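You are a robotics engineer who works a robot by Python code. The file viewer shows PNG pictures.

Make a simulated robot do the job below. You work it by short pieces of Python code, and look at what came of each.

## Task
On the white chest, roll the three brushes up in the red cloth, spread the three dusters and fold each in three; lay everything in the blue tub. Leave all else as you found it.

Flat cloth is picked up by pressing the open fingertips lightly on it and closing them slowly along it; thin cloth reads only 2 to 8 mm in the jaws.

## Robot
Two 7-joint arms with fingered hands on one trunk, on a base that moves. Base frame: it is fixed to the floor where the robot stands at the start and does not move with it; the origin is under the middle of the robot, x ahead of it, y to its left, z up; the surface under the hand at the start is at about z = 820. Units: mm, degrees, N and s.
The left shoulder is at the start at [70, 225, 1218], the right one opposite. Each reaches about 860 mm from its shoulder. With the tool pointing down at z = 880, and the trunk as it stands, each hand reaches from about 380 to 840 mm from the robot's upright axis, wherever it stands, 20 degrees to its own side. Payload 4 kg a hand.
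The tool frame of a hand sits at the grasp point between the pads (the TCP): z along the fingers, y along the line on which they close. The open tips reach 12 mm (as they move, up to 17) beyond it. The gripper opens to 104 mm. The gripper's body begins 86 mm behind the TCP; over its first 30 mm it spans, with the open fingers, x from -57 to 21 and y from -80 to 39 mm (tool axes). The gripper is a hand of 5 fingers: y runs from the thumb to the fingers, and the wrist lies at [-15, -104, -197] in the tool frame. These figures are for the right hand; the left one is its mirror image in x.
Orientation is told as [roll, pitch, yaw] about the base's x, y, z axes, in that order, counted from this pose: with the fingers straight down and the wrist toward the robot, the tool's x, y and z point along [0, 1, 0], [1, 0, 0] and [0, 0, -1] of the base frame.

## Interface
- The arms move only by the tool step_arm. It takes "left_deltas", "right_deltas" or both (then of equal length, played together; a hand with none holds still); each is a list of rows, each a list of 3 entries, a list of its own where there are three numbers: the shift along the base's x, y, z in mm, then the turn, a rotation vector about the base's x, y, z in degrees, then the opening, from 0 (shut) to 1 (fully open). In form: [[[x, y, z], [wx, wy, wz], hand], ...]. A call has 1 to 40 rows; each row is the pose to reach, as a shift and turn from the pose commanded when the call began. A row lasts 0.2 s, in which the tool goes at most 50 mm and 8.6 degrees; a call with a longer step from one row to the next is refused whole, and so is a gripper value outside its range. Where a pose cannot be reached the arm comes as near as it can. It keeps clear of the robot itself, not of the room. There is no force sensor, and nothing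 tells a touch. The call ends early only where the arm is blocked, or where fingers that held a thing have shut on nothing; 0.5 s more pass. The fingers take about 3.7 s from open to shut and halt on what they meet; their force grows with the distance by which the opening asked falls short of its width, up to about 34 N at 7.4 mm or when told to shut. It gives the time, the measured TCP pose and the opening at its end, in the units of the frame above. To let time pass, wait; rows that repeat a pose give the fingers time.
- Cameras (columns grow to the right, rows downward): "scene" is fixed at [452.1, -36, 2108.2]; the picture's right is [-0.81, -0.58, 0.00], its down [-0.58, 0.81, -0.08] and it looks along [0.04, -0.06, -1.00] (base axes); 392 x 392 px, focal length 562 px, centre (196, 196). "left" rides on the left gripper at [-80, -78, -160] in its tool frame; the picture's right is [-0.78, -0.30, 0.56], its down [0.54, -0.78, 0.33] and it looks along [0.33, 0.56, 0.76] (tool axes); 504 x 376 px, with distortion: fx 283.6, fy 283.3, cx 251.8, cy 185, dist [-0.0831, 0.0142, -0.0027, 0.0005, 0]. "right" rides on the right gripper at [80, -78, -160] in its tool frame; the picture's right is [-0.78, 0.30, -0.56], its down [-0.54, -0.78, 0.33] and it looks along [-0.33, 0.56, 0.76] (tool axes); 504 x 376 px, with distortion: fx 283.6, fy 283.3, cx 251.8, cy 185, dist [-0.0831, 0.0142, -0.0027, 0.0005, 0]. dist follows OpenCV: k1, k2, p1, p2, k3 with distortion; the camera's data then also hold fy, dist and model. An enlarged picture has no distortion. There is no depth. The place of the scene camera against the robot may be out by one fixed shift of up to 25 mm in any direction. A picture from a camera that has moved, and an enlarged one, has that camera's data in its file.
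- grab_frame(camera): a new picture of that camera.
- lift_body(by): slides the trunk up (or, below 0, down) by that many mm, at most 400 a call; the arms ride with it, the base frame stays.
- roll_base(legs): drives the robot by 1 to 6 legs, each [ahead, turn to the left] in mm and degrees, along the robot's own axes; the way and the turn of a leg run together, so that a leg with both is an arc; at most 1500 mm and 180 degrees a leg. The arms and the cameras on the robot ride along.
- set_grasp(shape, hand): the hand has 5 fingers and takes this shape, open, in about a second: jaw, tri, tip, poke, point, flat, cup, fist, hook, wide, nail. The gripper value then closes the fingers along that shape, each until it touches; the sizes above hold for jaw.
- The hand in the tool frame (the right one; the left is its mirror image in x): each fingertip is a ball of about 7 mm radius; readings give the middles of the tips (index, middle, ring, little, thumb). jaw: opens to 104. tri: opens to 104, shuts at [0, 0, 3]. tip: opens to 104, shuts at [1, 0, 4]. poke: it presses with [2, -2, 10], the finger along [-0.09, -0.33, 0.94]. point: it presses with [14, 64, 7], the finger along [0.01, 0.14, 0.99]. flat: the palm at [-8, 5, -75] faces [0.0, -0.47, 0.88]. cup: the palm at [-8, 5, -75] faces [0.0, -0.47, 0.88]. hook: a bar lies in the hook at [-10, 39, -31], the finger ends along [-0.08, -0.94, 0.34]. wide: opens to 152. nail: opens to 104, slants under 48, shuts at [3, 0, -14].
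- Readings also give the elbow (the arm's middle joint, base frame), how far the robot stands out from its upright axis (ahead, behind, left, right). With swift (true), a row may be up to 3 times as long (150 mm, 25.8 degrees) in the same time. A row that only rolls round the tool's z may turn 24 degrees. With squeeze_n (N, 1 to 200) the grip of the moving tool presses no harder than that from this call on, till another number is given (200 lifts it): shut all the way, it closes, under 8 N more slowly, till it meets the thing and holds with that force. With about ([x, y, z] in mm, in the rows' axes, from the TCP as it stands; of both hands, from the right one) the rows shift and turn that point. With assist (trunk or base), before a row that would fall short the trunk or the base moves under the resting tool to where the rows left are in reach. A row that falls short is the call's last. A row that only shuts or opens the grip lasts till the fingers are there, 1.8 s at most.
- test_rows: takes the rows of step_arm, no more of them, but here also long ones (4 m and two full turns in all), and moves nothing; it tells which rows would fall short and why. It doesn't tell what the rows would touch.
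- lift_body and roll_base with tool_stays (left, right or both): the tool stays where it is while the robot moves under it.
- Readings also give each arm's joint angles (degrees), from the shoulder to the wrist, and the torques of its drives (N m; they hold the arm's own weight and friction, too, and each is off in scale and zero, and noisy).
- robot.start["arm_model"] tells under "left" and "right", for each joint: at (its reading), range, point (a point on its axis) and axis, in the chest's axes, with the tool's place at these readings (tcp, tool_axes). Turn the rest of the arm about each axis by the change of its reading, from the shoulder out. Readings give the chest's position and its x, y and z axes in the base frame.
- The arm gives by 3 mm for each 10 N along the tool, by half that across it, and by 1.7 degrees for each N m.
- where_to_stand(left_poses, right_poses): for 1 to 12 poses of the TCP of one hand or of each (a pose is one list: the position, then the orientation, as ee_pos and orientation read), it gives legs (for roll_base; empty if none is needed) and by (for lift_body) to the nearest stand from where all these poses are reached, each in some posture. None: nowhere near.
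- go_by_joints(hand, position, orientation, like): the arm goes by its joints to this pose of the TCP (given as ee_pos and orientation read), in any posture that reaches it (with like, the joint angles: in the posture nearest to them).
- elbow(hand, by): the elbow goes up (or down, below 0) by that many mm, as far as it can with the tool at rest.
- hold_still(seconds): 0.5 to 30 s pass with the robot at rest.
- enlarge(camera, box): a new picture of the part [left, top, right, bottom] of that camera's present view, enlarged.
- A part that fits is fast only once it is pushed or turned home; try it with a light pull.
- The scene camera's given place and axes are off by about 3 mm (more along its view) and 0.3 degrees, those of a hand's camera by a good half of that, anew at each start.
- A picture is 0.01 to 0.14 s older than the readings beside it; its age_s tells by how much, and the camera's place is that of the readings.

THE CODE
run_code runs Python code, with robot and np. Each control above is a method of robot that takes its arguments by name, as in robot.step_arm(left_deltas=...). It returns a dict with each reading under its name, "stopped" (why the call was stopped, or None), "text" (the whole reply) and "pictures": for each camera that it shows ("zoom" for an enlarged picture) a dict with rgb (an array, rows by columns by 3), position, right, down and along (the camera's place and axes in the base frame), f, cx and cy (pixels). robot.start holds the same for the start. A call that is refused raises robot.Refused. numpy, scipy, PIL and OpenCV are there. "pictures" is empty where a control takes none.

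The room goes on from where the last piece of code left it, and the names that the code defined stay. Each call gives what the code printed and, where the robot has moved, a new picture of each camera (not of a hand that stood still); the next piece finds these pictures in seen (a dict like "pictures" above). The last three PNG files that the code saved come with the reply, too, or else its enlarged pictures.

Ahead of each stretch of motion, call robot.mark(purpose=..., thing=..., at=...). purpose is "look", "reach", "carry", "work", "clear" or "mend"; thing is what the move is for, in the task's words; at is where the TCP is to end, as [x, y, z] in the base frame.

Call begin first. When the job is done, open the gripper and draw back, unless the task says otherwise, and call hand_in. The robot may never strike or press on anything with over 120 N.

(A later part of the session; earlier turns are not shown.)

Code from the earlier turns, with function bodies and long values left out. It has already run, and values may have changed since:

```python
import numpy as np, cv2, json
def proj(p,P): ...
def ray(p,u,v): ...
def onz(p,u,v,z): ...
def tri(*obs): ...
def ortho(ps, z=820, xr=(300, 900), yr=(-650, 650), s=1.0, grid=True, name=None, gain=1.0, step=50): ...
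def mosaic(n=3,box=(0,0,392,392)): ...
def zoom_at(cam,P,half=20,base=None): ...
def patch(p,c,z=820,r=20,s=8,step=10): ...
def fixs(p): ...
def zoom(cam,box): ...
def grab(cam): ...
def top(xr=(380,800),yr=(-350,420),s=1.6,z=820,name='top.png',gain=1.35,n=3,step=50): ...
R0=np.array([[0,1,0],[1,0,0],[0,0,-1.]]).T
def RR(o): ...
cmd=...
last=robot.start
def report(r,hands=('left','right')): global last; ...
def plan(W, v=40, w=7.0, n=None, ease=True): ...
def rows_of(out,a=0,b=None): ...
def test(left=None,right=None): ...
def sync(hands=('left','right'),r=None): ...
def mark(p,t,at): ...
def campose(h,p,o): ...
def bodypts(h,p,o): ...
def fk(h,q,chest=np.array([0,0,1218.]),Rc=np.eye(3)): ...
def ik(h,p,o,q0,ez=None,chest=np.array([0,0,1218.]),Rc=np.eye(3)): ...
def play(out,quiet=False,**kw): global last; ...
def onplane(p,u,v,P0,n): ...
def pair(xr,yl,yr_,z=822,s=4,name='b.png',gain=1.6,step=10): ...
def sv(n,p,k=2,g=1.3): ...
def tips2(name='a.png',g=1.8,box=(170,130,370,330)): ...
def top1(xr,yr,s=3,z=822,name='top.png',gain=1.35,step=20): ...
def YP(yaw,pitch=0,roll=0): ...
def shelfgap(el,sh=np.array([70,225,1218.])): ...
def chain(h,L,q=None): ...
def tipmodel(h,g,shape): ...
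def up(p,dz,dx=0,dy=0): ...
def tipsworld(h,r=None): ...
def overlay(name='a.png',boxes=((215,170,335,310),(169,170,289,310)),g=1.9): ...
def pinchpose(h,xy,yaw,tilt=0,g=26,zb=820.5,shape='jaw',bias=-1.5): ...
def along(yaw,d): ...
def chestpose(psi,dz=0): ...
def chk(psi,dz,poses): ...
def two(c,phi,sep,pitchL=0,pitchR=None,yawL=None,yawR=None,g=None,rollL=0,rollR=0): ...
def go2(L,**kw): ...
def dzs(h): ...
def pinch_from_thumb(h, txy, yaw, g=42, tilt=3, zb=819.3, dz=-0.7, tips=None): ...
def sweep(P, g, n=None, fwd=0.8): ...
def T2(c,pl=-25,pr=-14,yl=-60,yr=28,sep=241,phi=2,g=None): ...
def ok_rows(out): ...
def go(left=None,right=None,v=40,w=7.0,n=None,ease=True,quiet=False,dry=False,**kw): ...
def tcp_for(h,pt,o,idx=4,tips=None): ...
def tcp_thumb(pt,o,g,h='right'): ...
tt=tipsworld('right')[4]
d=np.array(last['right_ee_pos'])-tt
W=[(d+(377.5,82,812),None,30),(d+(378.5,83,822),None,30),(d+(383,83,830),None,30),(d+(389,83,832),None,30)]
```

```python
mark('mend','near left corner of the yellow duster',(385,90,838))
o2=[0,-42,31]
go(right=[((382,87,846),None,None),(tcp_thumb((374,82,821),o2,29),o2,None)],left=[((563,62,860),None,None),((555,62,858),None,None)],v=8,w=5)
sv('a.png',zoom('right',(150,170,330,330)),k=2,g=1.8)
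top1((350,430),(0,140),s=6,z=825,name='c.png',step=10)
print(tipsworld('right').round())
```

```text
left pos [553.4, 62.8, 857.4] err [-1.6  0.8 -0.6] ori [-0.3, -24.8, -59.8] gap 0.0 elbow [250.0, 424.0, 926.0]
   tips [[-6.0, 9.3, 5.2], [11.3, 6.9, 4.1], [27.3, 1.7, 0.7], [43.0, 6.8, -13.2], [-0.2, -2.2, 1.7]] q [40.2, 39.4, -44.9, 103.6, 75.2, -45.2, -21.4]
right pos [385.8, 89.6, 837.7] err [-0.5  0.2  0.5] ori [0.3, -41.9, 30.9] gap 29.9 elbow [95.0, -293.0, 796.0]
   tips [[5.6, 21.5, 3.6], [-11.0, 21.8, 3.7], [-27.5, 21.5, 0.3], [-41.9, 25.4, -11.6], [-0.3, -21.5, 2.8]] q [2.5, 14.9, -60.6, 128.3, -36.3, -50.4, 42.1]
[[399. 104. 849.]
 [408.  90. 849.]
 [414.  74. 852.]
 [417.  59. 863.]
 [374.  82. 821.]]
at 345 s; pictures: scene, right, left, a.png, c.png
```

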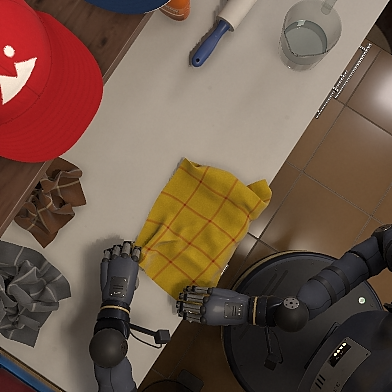

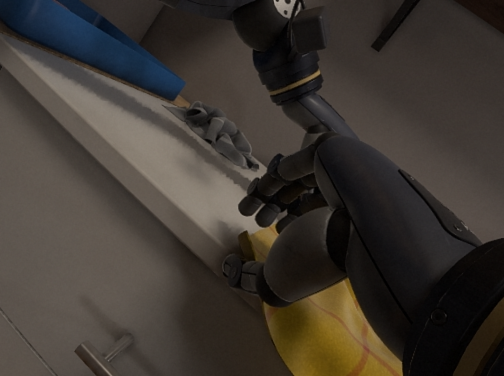

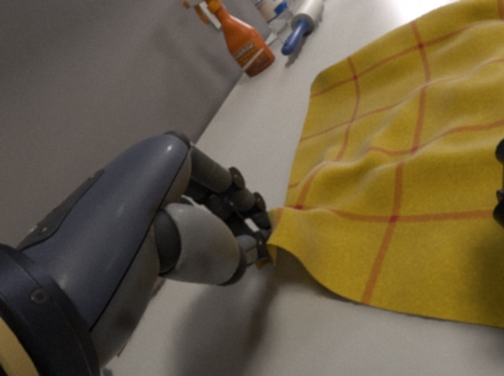

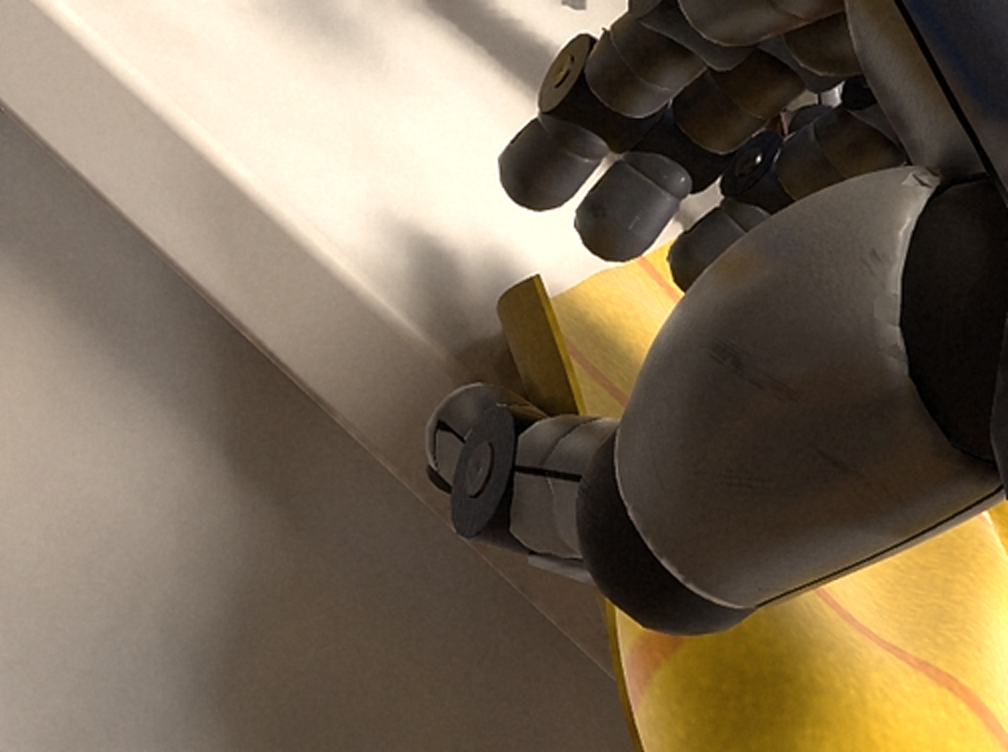

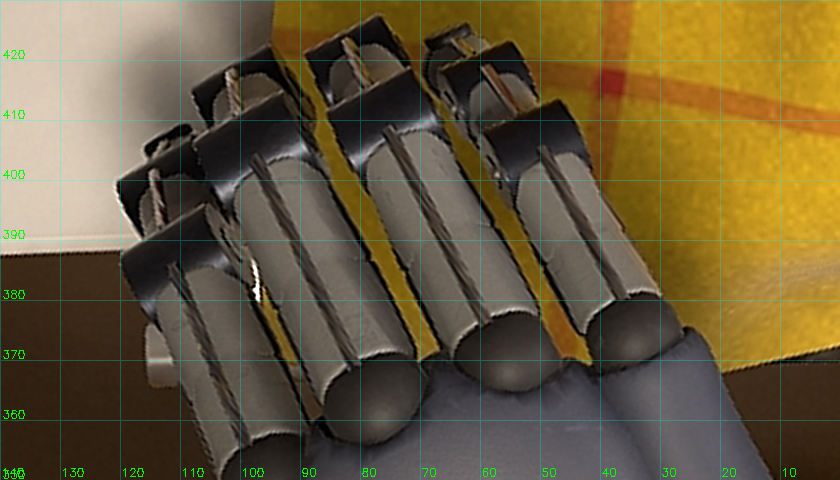

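```python
W=[(tcp_thumb((375,81,831),o2,29),None,None),(tcp_thumb((382,80,833),o2,29),None,None)]
mark('reach','near left corner of the yellow duster',tcp_thumb((383,80,833),o2,2))
go(right=W,v=7,quiet=True)
sv('a.png',zoom('right',(150,170,330,330)),k=2,g=1.8)
print(last['right_ee_pos'],cmd['right']['p'],tipsworld('right').round())
```

```text
[394.6, 87.1, 849.5] [394.31895155  87.40197285 849.16985562] [[408. 101. 861.]
 [416.  87. 861.]
 [423.  72. 863.]
 [426.  57. 875.]
 [383.  80. 833.]]
at 346 s; pictures: scene, right, a.png
```

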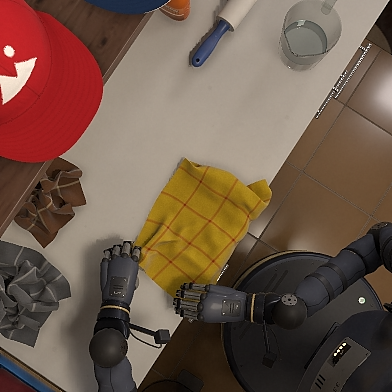

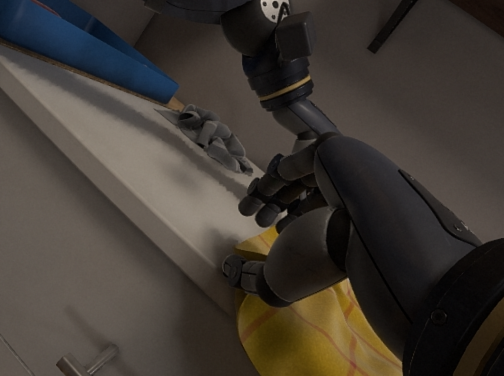

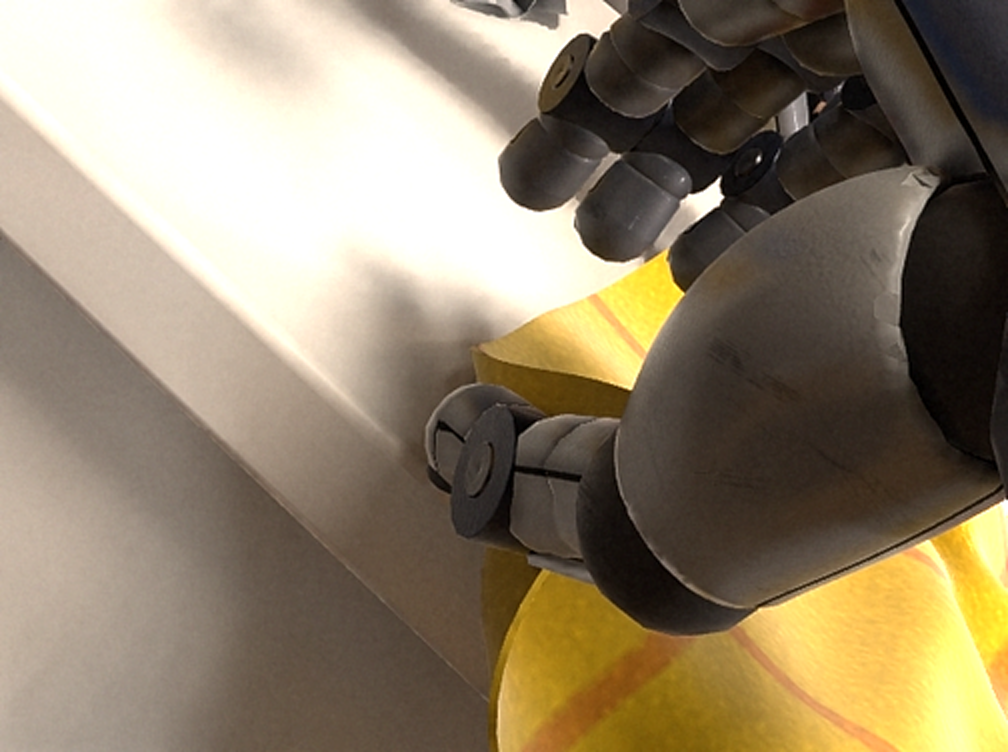

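```python
pz=zoom('right',(150,170,330,330))
for nm,(u,v) in dict(rl=(476,349),rr=(625,385),low=(485,552),low2=(490,680),s3=(592,295)).items():
    d=ray(pz,u/2,v/2); print(nm,[ (pz['position']+d*t).round().tolist() for t in (185,195,205,215,225)])
top1((350,450),(20,140),s=6,z=830,name='c.png',step=10)
sv('a.png',zoom('right',(200,240,330,376)),k=2,g=2.2)
```

```text
rl [[382.0, 89.0, 846.0], [391.0, 90.0, 842.0], [400.0, 91.0, 838.0], [409.0, 92.0, 834.0], [418.0, 93.0, 830.0]]
rr [[386.0, 70.0, 855.0], [396.0, 70.0, 852.0], [405.0, 70.0, 848.0], [415.0, 70.0, 845.0], [424.0, 70.0, 841.0]]
low [[374.0, 70.0, 829.0], [383.0, 70.0, 824.0], [392.0, 70.0, 819.0], [400.0, 69.0, 814.0], [409.0, 69.0, 809.0]]
low2 [[368.0, 59.0, 820.0], [377.0, 58.0, 814.0], [385.0, 57.0, 809.0], [393.0, 57.0, 803.0], [402.0, 56.0, 798.0]]
s3 [[388.0, 82.0, 861.0], [398.0, 82.0, 858.0], [407.0, 83.0, 855.0], [417.0, 83.0, 852.0], [426.0, 84.0, 849.0]]
at 346 s; pictures: c.png, a.png
```

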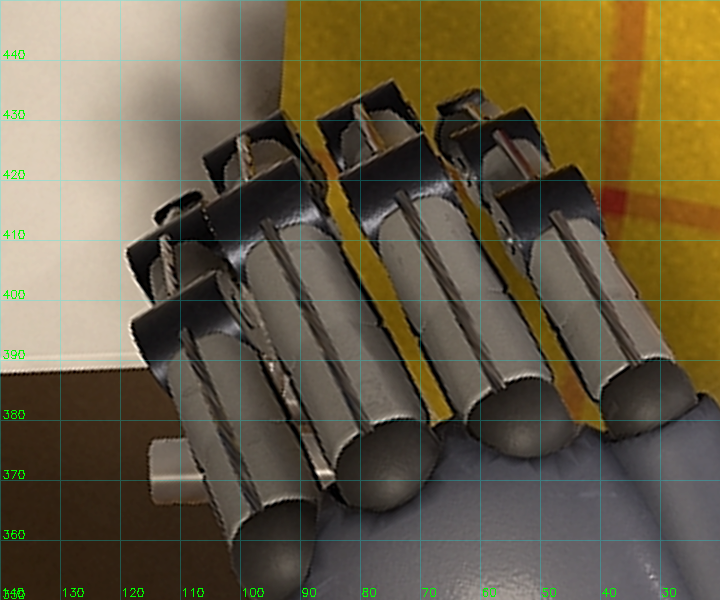

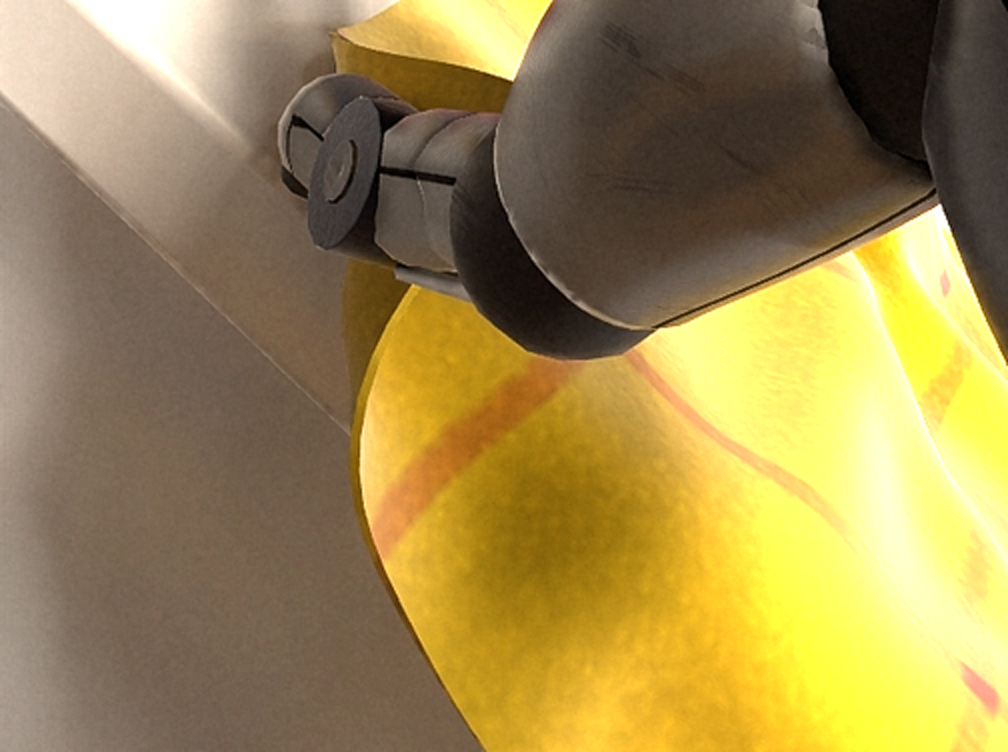

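```python
o3=[0,-32,31]
go(right=[(tcp_thumb((383,76,832),o3,26),o3,26),(tcp_thumb((386,76,833),o3,12),o3,12),(tcp_thumb((387,76,835),o3,2),o3,0)],v=8,w=4,ease=False,squeeze_n=14)
sv('a.png',zoom('right',(170,190,330,350)),k=2,g=2.0)
print(tipsworld('right').round())
```

```text
right pos [391.7, 79.1, 841.7] err [-0.   0.3  0.4] ori [0.3, -31.9, 30.9] gap 0.0 elbow [129.0, -281.0, 798.0]
   tips [[6.0, 8.3, 4.1], [-10.3, 4.8, 4.1], [-27.9, 1.9, 0.1], [-43.0, 3.6, -12.6], [0.4, -7.7, 3.4]] q [8.5, 12.8, -58.7, 131.3, -21.5, -65.1, 33.9]
[[396.  89. 843.]
 [402.  74. 841.]
 [408.  56. 842.]
 [411.  40. 854.]
 [387.  77. 835.]]
at 349 s; pictures: scene, right, a.png
```

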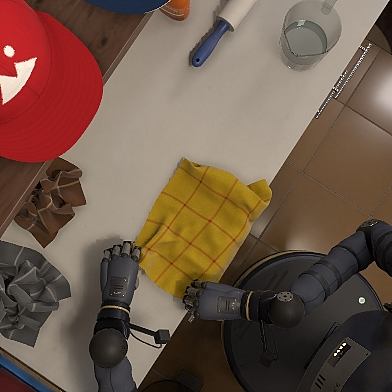

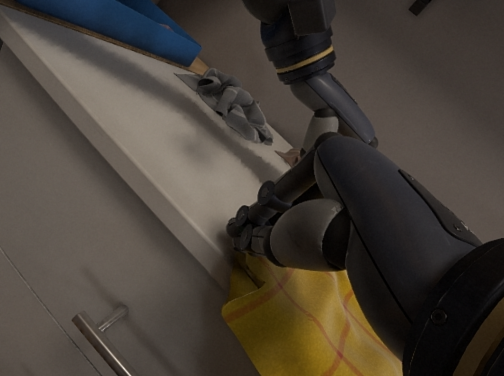

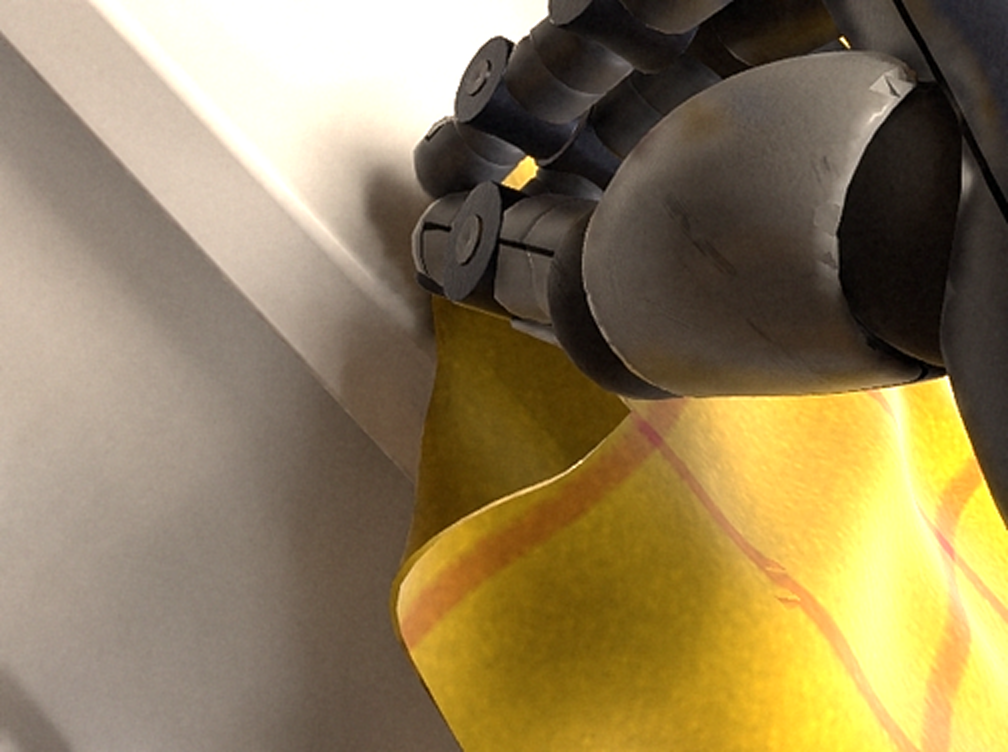

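```python
mark('work','spread the yellow duster',(392,79,870))
go(right=[((385,85,868),None,None)],v=12)
sv('a.png',zoom('right',(170,190,330,350)),k=2,g=2.0)
sv('b.png',grab('left'),k=2,g=1.4)
top1((350,600),(-60,140),s=3,z=825,name='c.png',step=10)
```

```text
right pos [385.4, 85.0, 868.7] err [0.4 0.  0.7] ori [0.3, -31.9, 30.9] gap 0.0 elbow [142.0, -265.0, 799.0]
   tips [[6.2, 5.0, 4.8], [-11.8, -1.2, 2.9], [-28.0, 4.4, -0.9], [-41.5, 6.2, -12.2], [0.4, -3.8, 2.9]] q [10.8, 10.0, -59.8, 134.0, -21.0, -71.2, 32.2]
at 354 s; pictures: scene, right, a.png, b.png, c.png
```

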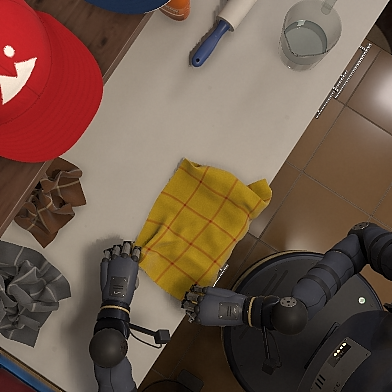

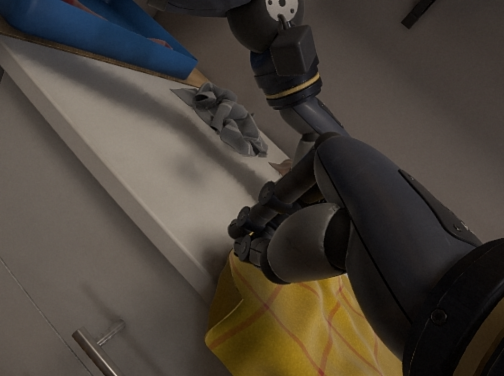

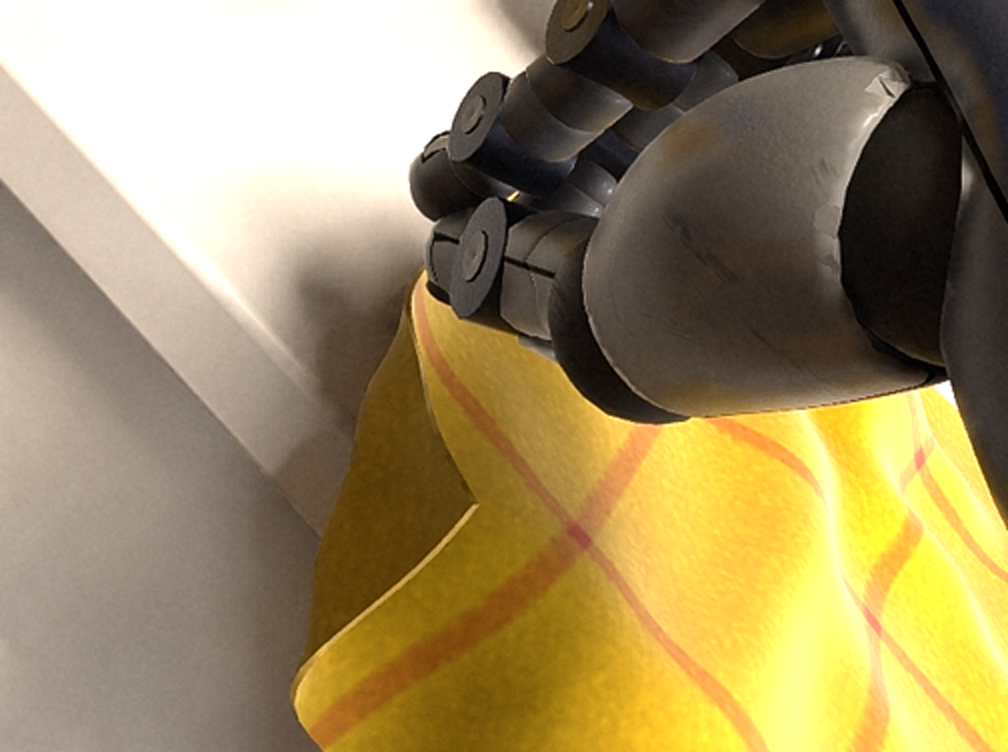

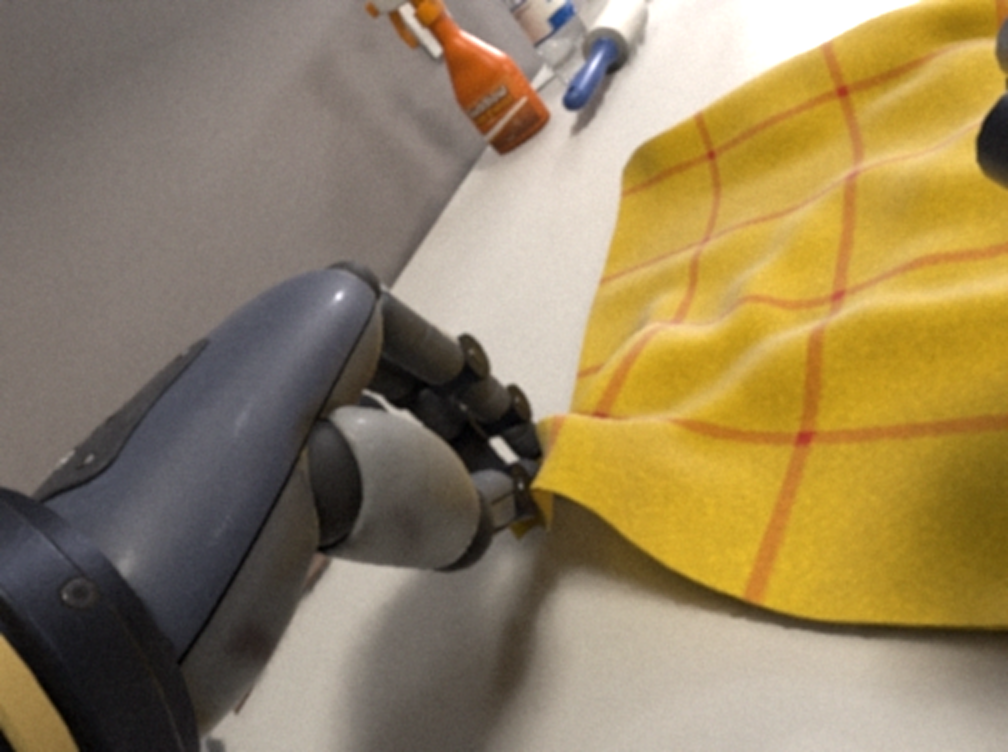

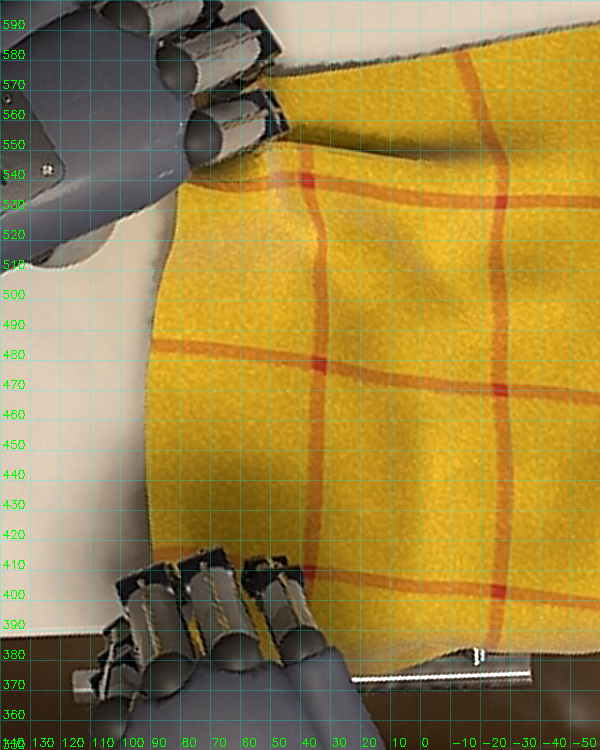

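```python
pz=zoom('right',(170,190,330,350))
for nm,(u,v) in dict(tip=(475,503),f1=(408,305),f2=(298,690),s0=(312,735),cross=(580,535),s3l=(415,285),midl=(440,430),midn=(400,580)).items():
    d=ray(pz,u/2,v/2); print(nm,[ (pz['position']+d*t).round().tolist() for t in (185,195,205,215,225,235,245)])
sv('b.png',zoom('left',(380,150,504,376)),k=2,g=1.6)
print(zoom('left',(0,0,504,376))['position'])
```

```text
tip [[362.0, 58.0, 853.0], [369.0, 57.0, 846.0], [377.0, 56.0, 840.0], [385.0, 55.0, 834.0], [393.0, 54.0, 828.0], [401.0, 53.0, 822.0], [409.0, 52.0, 816.0]]
f1 [[369.0, 83.0, 861.0], [377.0, 83.0, 855.0], [385.0, 84.0, 850.0], [393.0, 84.0, 844.0], [402.0, 85.0, 838.0], [410.0, 85.0, 833.0], [418.0, 85.0, 827.0]]
f2 [[341.0, 58.0, 830.0], [347.0, 57.0, 822.0], [354.0, 56.0, 815.0], [361.0, 55.0, 808.0], [368.0, 54.0, 800.0], [374.0, 53.0, 793.0], [381.0, 52.0, 786.0]]
s0 [[339.0, 53.0, 829.0], [345.0, 52.0, 821.0], [352.0, 50.0, 814.0], [359.0, 49.0, 807.0], [365.0, 48.0, 799.0], [372.0, 47.0, 792.0], [379.0, 45.0, 785.0]]
cross [[365.0, 45.0, 859.0], [373.0, 44.0, 854.0], [381.0, 42.0, 848.0], [389.0, 40.0, 842.0], [397.0, 39.0, 836.0], [405.0, 37.0, 831.0], [413.0, 36.0, 825.0]]
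s3l [[370.0, 84.0, 863.0], [378.0, 85.0, 858.0], [387.0, 85.0, 852.0], [395.0, 86.0, 846.0], [403.0, 86.0, 841.0], [412.0, 87.0, 835.0], [420.0, 87.0, 830.0]]
midl [[364.0, 68.0, 854.0], [372.0, 67.0, 848.0], [380.0, 67.0, 842.0], [388.0, 66.0, 836.0], [396.0, 66.0, 830.0], [404.0, 66.0, 824.0], [412.0, 65.0, 818.0]]
midn [[353.0, 58.0, 842.0], [360.0, 57.0, 836.0], [368.0, 56.0, 829.0], [375.0, 55.0, 822.0], [383.0, 54.0, 816.0], [390.0, 53.0, 809.0], [397.0, 52.0, 802.0]]
[416.2 142.7 970.4]
at 357 s; pictures: b.png
```

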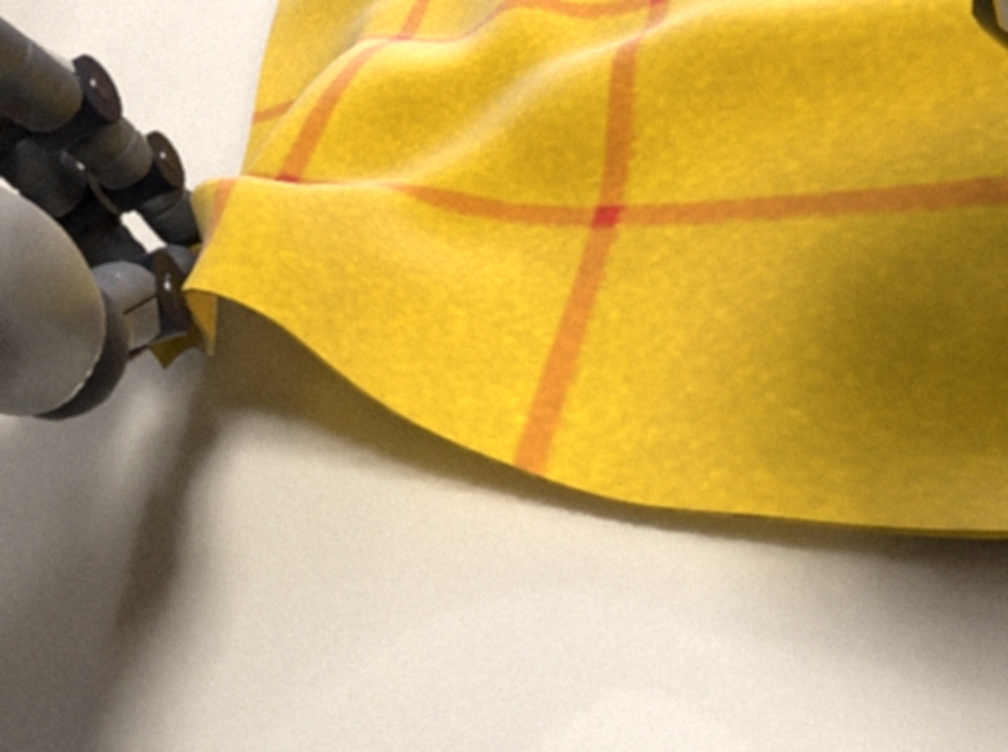

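```python
o4=[-4,-10,6]
pA=tcp_thumb((366,62,823),o4,34)
R=RR(o4).as_matrix()@R0; print((pA+np.array([[6,24.5,4],[-11,24.5,4],[-27.5,24.5,0]])@R.T).round(1),bodypts('right',pA,o4))
W=[(up(pA,34),o4,34),(pA,o4,34)]
if go(right=W,v=14,dry=True):
    mark('reach','near left corner of the yellow duster',pA)
    go(right=W,v=14)
    sv('a.png',zoom('right',(170,170,330,330)),k=2,g=2.0); print(tipsworld('right').round())
```

```text
[[413.2  72.9 829.4]
 [414.8  56.  830.6]
 [415.6  39.8 835.7]] {'wrist': array([ 253.,   49., 1006.]), 'cam': array([277., 144., 968.]), 'z': array([ 0.18, -0.05, -0.98])}
ok
right pos [388.7, 64.7, 830.3] err [-0.4  0.1  0.8] ori [-3.8, -9.9, 6.3] gap 34.7 elbow [219.0, -201.0, 824.0]
   tips [[5.7, 24.2, 3.2], [-10.7, 23.6, 3.5], [-28.6, 24.6, 0.1], [-42.0, 26.0, -11.5], [-0.1, -24.1, 2.4]] q [25.4, -0.8, -66.4, 121.9, -21.0, -110.9, 50.1]
[[412.  73. 831.]
 [413.  56. 832.]
 [416.  39. 836.]
 [416.  26. 849.]
 [366.  62. 824.]]
at 362 s; pictures: scene, right, a.png
```

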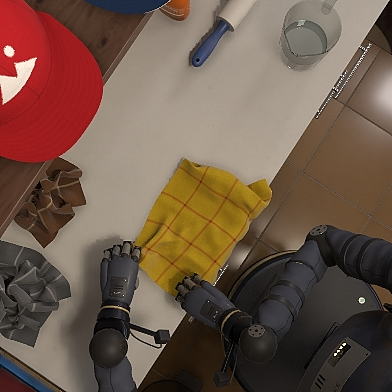

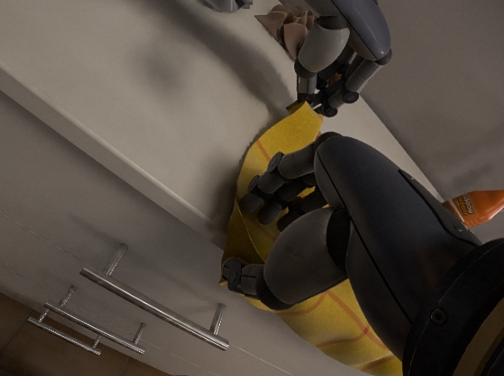

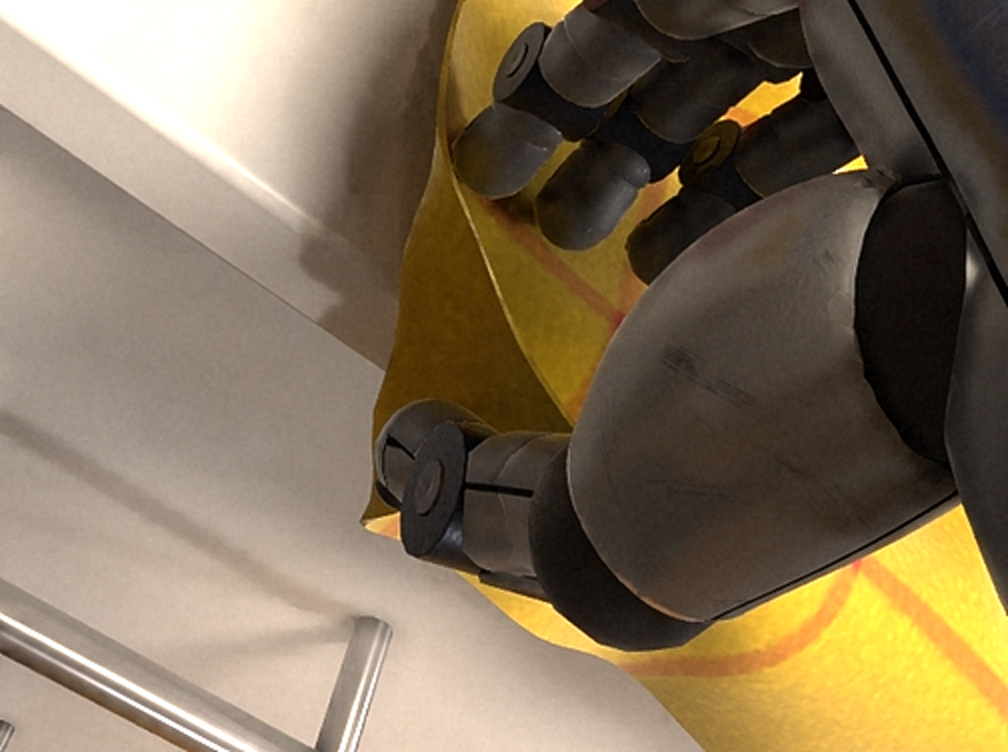

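```python
pn=zoom('right',(170,170,330,330))
edge=np.array([(445,150),(468,225),(500,290),(540,370),(575,425),(610,480),(650,545)])/2
for nm,(u,v) in dict(f1=(410,320),e1=(425,385),midl=(440,430),e2=(458,475),tip=(475,503)).items():
    d=ray(pz,u/2,v/2); ts=np.arange(170,260,0.5); P=pz['position']+ts[:,None]*d; uv=proj(pn,P)
    E=np.vstack([np.linspace(edge[i],edge[i+1],50) for i in range(len(edge)-1)])
    D=np.linalg.norm(uv[:,None]-E[None],axis=2).min(1); i=D.argmin(); print(nm,P[i].round(),D[i].round(1),(uv[i]*2).round())
print('f2',tri((pz,298/2,690/2),(pn,364/2,521/2)))
```

```text
f1 [384.  82. 849.] 2.5 [463. 226.]
e1 [400.  73. 831.] 1.6 [464. 224.]
midl [406.  66. 823.] 0.1 [476. 242.]
e2 [399.  58. 825.] 0.2 [503. 296.]
tip [384.  55. 835.] 0.2 [538. 366.]
f2 (array([367.53525256,  54.04892266, 800.15456689]), [0.4, 0.4])
at 362 s; pictures: 520_zoom.png
```

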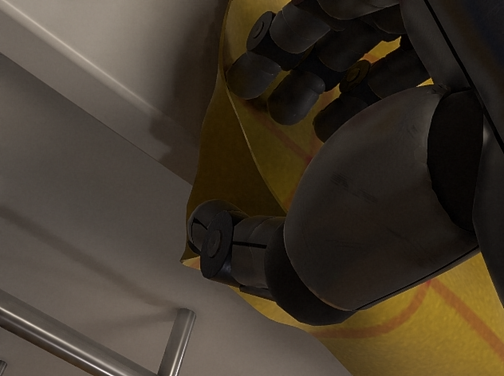

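```python
oa=[-3,-14,7]; ob=[-2,-22,8]
go(right=[(tcp_thumb((369,60,823),oa,16),oa,16),(tcp_thumb((372,60,825),ob,3),ob,0)],n=10,ease=False,squeeze_n=14)
sv('a.png',zoom('right',(170,170,330,330)),k=2,g=2.0); print(tipsworld('right').round())
```

```text
right pos [379.0, 61.1, 831.1] err [0.1 0.  0.7] ori [-1.8, -21.6, 8.0] gap 7.0 elbow [205.0, -237.0, 817.0]
   tips [[5.5, 10.8, 3.0], [-10.9, 8.3, 2.7], [-28.0, 5.1, -0.4], [-42.9, 7.7, -12.0], [0.9, -1.7, -1.0]] q [23.0, 5.6, -74.5, 126.7, -31.6, -102.9, 55.6]
[[389.  68. 832.]
 [389.  51. 832.]
 [387.  34. 834.]
 [387.  19. 846.]
 [377.  62. 831.]]
at 365 s; pictures: scene, right, a.png
```

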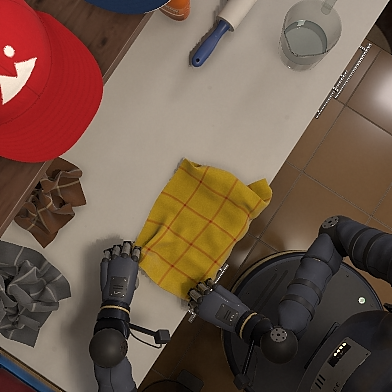

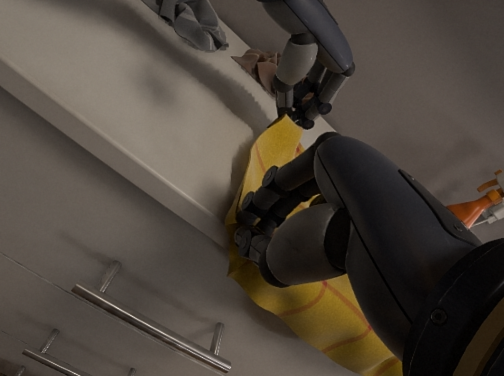

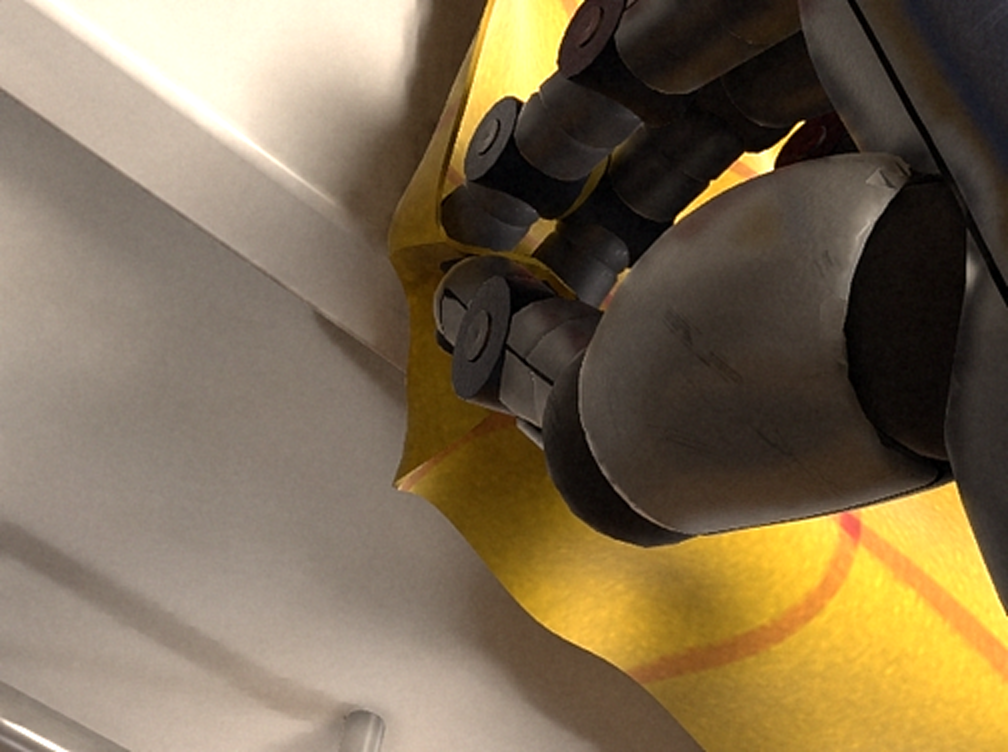

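```python
mark('work','spread the yellow duster',(405,10,960))
go(left=[((560,60,875),None,None),((602,10,960),[0,-28,-62],None)],right=[((380,60,860),[0,-24,12],None),((407,10,960),[0,-28,25],None)],v=[12,25])
sv('a.png',grab('left'),k=2,g=1.4);sv('b.png',grab('right'),k=2,g=1.4)
top1((350,700),(-300,140),s=2,z=900,name='c.png',step=20)
```

```text
of 9 rows: right hand would fall short: row 8, 9 (row 8: joint 4 at its end (1 is at the shoulder); short by 6.0 mm and 1.0 degrees; the last pose is in reach with the trunk moved by 50.0 mm; with assist the robot looks for a place from which the rows are in reach)
left fingertips at the last pose, as now bent (base frame): [[599.0, -2.0, 959.0], [614.0, 8.0, 959.0], [626.0, 22.0, 960.0], [638.0, 30.0, 974.0], [599.0, 12.0, 956.0]]
right fingertips at the last pose, as now bent (base frame): [[413.0, 19.0, 961.0], [419.0, 3.0, 961.0], [423.0, -14.0, 963.0], [425.0, -28.0, 974.0], [406.0, 10.0, 960.0]]
Traceback (most recent call last):
  File "code116", line 2, in <module>
    go(left=[((560,60,875),None,None),((602,10,960),[0,-28,-62],None)],right=[((380,60,860),[0,-24,12],None),((407,10,960),[0,-28,25],None)],v=[12,25])
    ~~^^^^^^^^^^^^^^^^^^^^^^^^^^^^^^^^^^^^^^^^^^^^^^^^^^^^^^^^^^^^^^^^^^^^^^^^^^^^^^^^^^^^^^^^^^^^^^^^^^^^^^^^^^^^^^^^^^^^^^^^^^^^^^^^^^^^^^^^^^^^^^^^^
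  File "code96", line 11, in go
    if not good: raise RuntimeError('not in reach; nothing moved')
                 ^^^^^^^^^^^^^^^^^^^^^^^^^^^^^^^^^^^^^^^^^^^^^^^^^
RuntimeError: not in reach; nothing moved
at 365 s; pictures: scene
```

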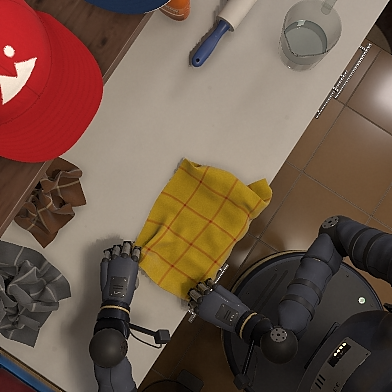

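```python
for xr,yaw,pr in[(450,35,-20),(455,45,-20),(450,25,-10)]:
    xl=xr+205
    print(xr,yaw,pr)
    go(left=[((565,60,875),None,None),((xl-10,10,960),[0,-28,-62],None),((xl,-255,1185),[0,-35,-62],None),((xl,-200,1130),None,None),((xl,110,845),[0,-25,-60],None)],
       right=[((385,60,860),[0,-22,12],None),((xr,10,960),[0,pr,yaw],None),((xr,-255,1185),None,None),((xr,-200,1130),None,None),((xr,110,845),None,None)],v=30,dry=True)
```

```text
450 35 -20
ok
455 45 -20
ok
450 25 -10
ok
at 365 s; pictures: scene
```

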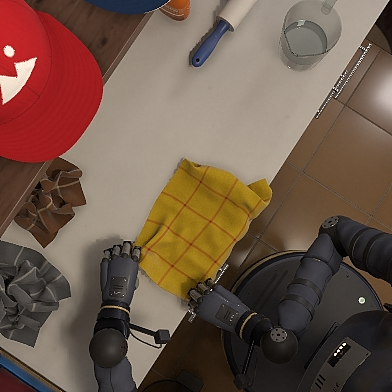

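```python
mark('work','spread the yellow duster',(452,0,965))
go(left=[((565,60,875),None,None),((645,0,965),[0,-28,-62],None)],right=[((385,60,860),[0,-20,10],None),((452,0,965),[0,-12,18],None)],v=[12,25])
sv('a.png',grab('left'),k=2,g=1.4);sv('b.png',grab('right'),k=2,g=1.4)
top1((350,750),(-300,140),s=2,z=900,name='c.png',step=20)
```

```text
left pos [643.0, 0.6, 964.7] err [-2.   0.6 -0.3] ori [-0.3, -27.9, -61.7] gap 0.0 elbow [341.0, 346.0, 974.0]
   tips [[-6.0, 9.3, 5.2], [11.3, 6.9, 4.1], [27.3, 1.7, 0.7], [43.0, 6.8, -13.2], [-0.2, -2.2, 1.7]] q [59.4, 23.8, -45.1, 83.6, 79.8, -53.2, -24.0]
right pos [452.1, -0.2, 966.0] err [ 0.1 -0.2  1. ] ori [0.2, -12.1, 18.0] gap 3.6 elbow [315.0, -258.0, 899.0]
   tips [[6.2, 10.5, 3.9], [-10.8, 6.6, 3.2], [-29.0, 2.9, 0.3], [-41.6, 6.2, -12.2], [0.9, -1.7, -1.0]] q [45.5, 8.4, -44.8, 131.5, 15.1, -113.4, 41.1]
at 368 s; pictures: scene, right, left, a.png, b.png, c.png
```

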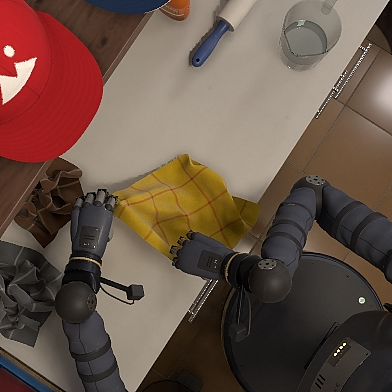

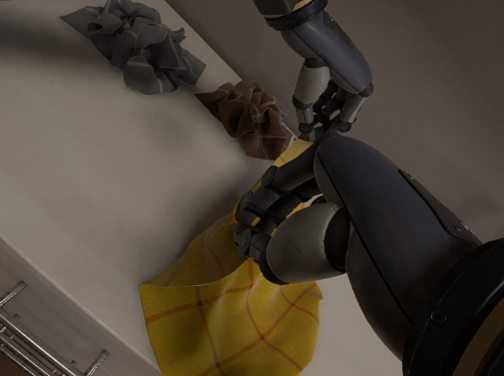

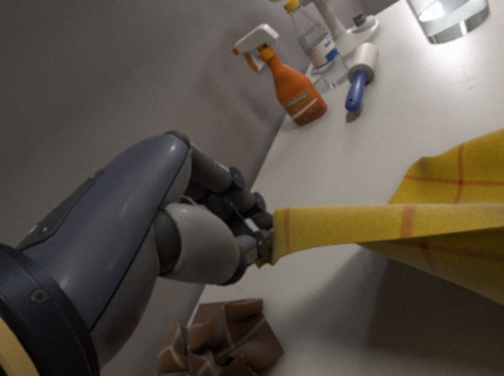

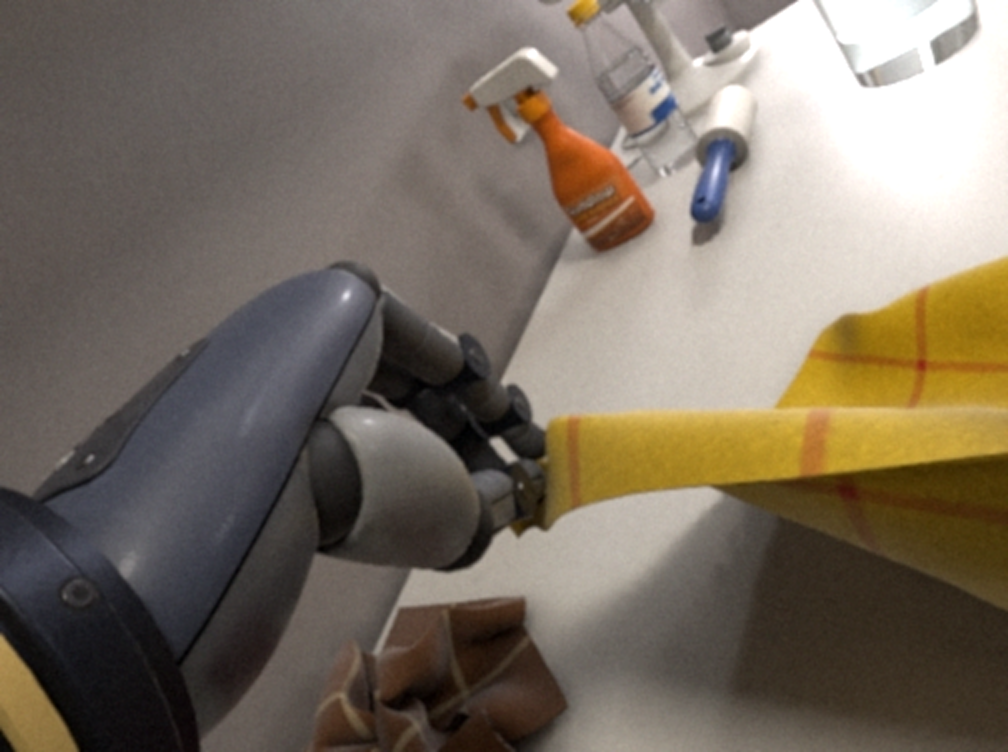

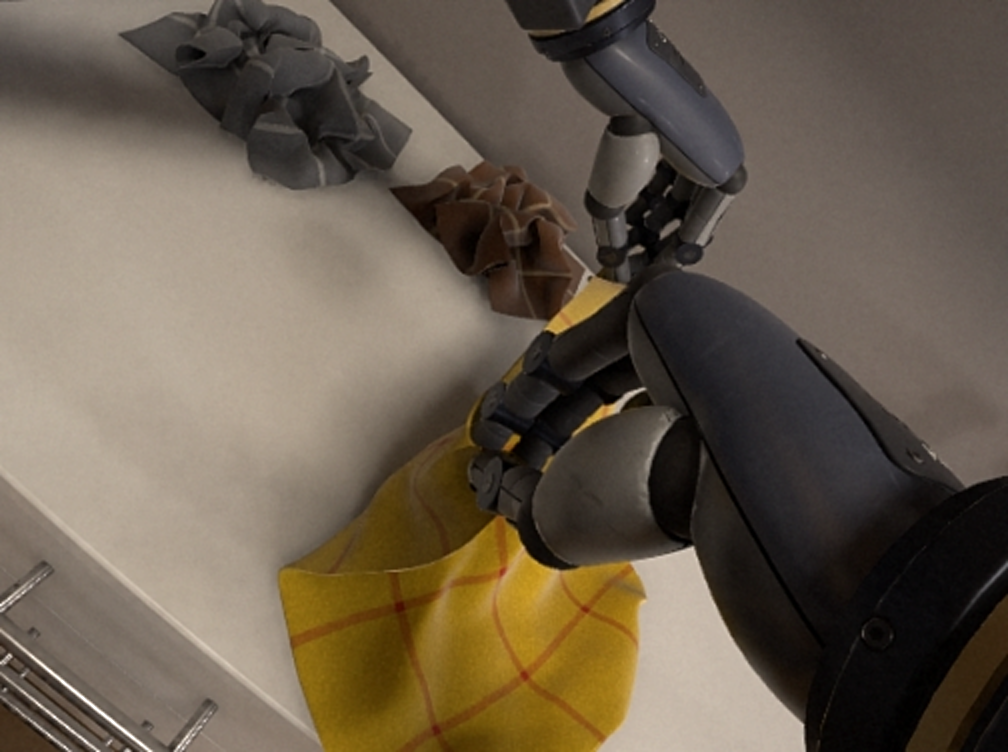

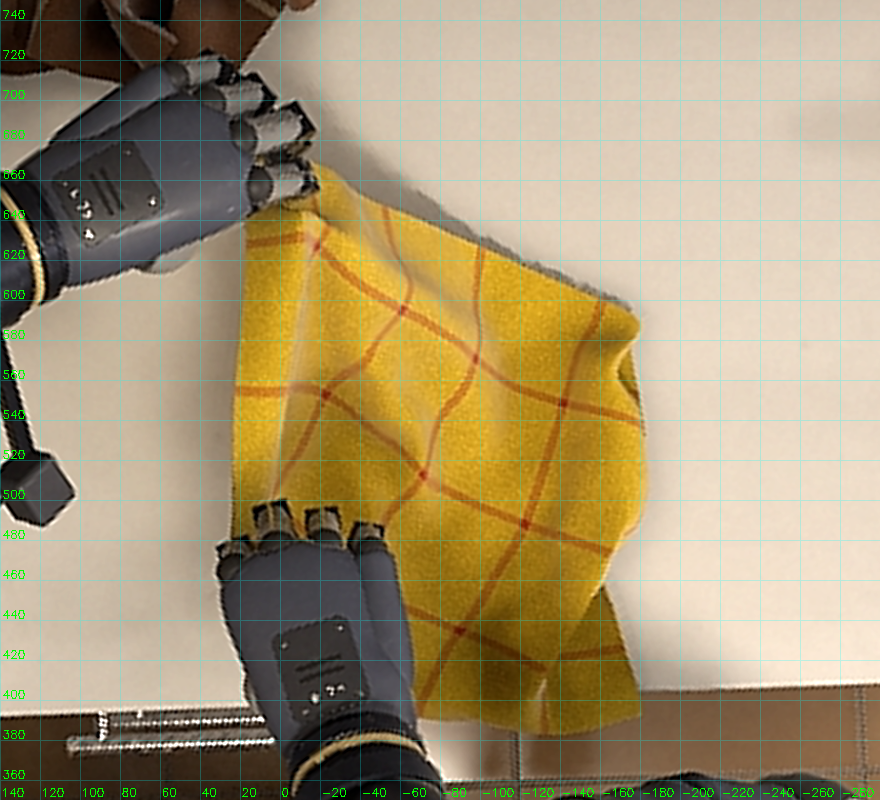

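```python
mark('work','spread the yellow duster',(455,-245,1185))
go(left=[((647,-130,1090),[0,-32,-62],None),((647,-245,1185),[0,-35,-62],None)],right=[((456,-130,1090),[0,-12,25],None),((456,-245,1185),[0,-12,22],None)],v=30)
sv('a.png',grab('left'),k=2,g=1.4);sv('b.png',grab('right'),k=2,g=1.4)
top1((350,750),(-450,-50),s=2,z=900,name='c.png',step=20)
```

```text
left pos [645.2, -244.6, 1183.8] err [-1.8  0.4 -1.2] ori [0.1, -34.8, -62.2] gap 0.0 elbow [391.0, 164.0, 1165.0]
   tips [[-6.0, 9.3, 5.2], [11.3, 6.9, 4.1], [27.3, 1.7, 0.7], [43.0, 6.8, -13.2], [-0.2, -2.2, 1.7]] q [96.6, -7.8, -63.1, 49.7, 86.0, -42.6, -8.0]
right pos [455.8, -245.3, 1185.4] err [-0.2 -0.3  0.4] ori [0.2, -12.0, 22.1] gap 3.6 elbow [258.0, -497.0, 1116.0]
   tips [[6.2, 10.5, 3.9], [-10.8, 6.6, 3.2], [-29.0, 2.9, 0.3], [-41.6, 6.2, -12.2], [0.9, -1.7, -1.0]] q [84.1, 57.5, -29.2, 118.4, 84.5, -100.7, 31.8]
at 374 s; pictures: scene, right, left, a.png, b.png, c.png
```

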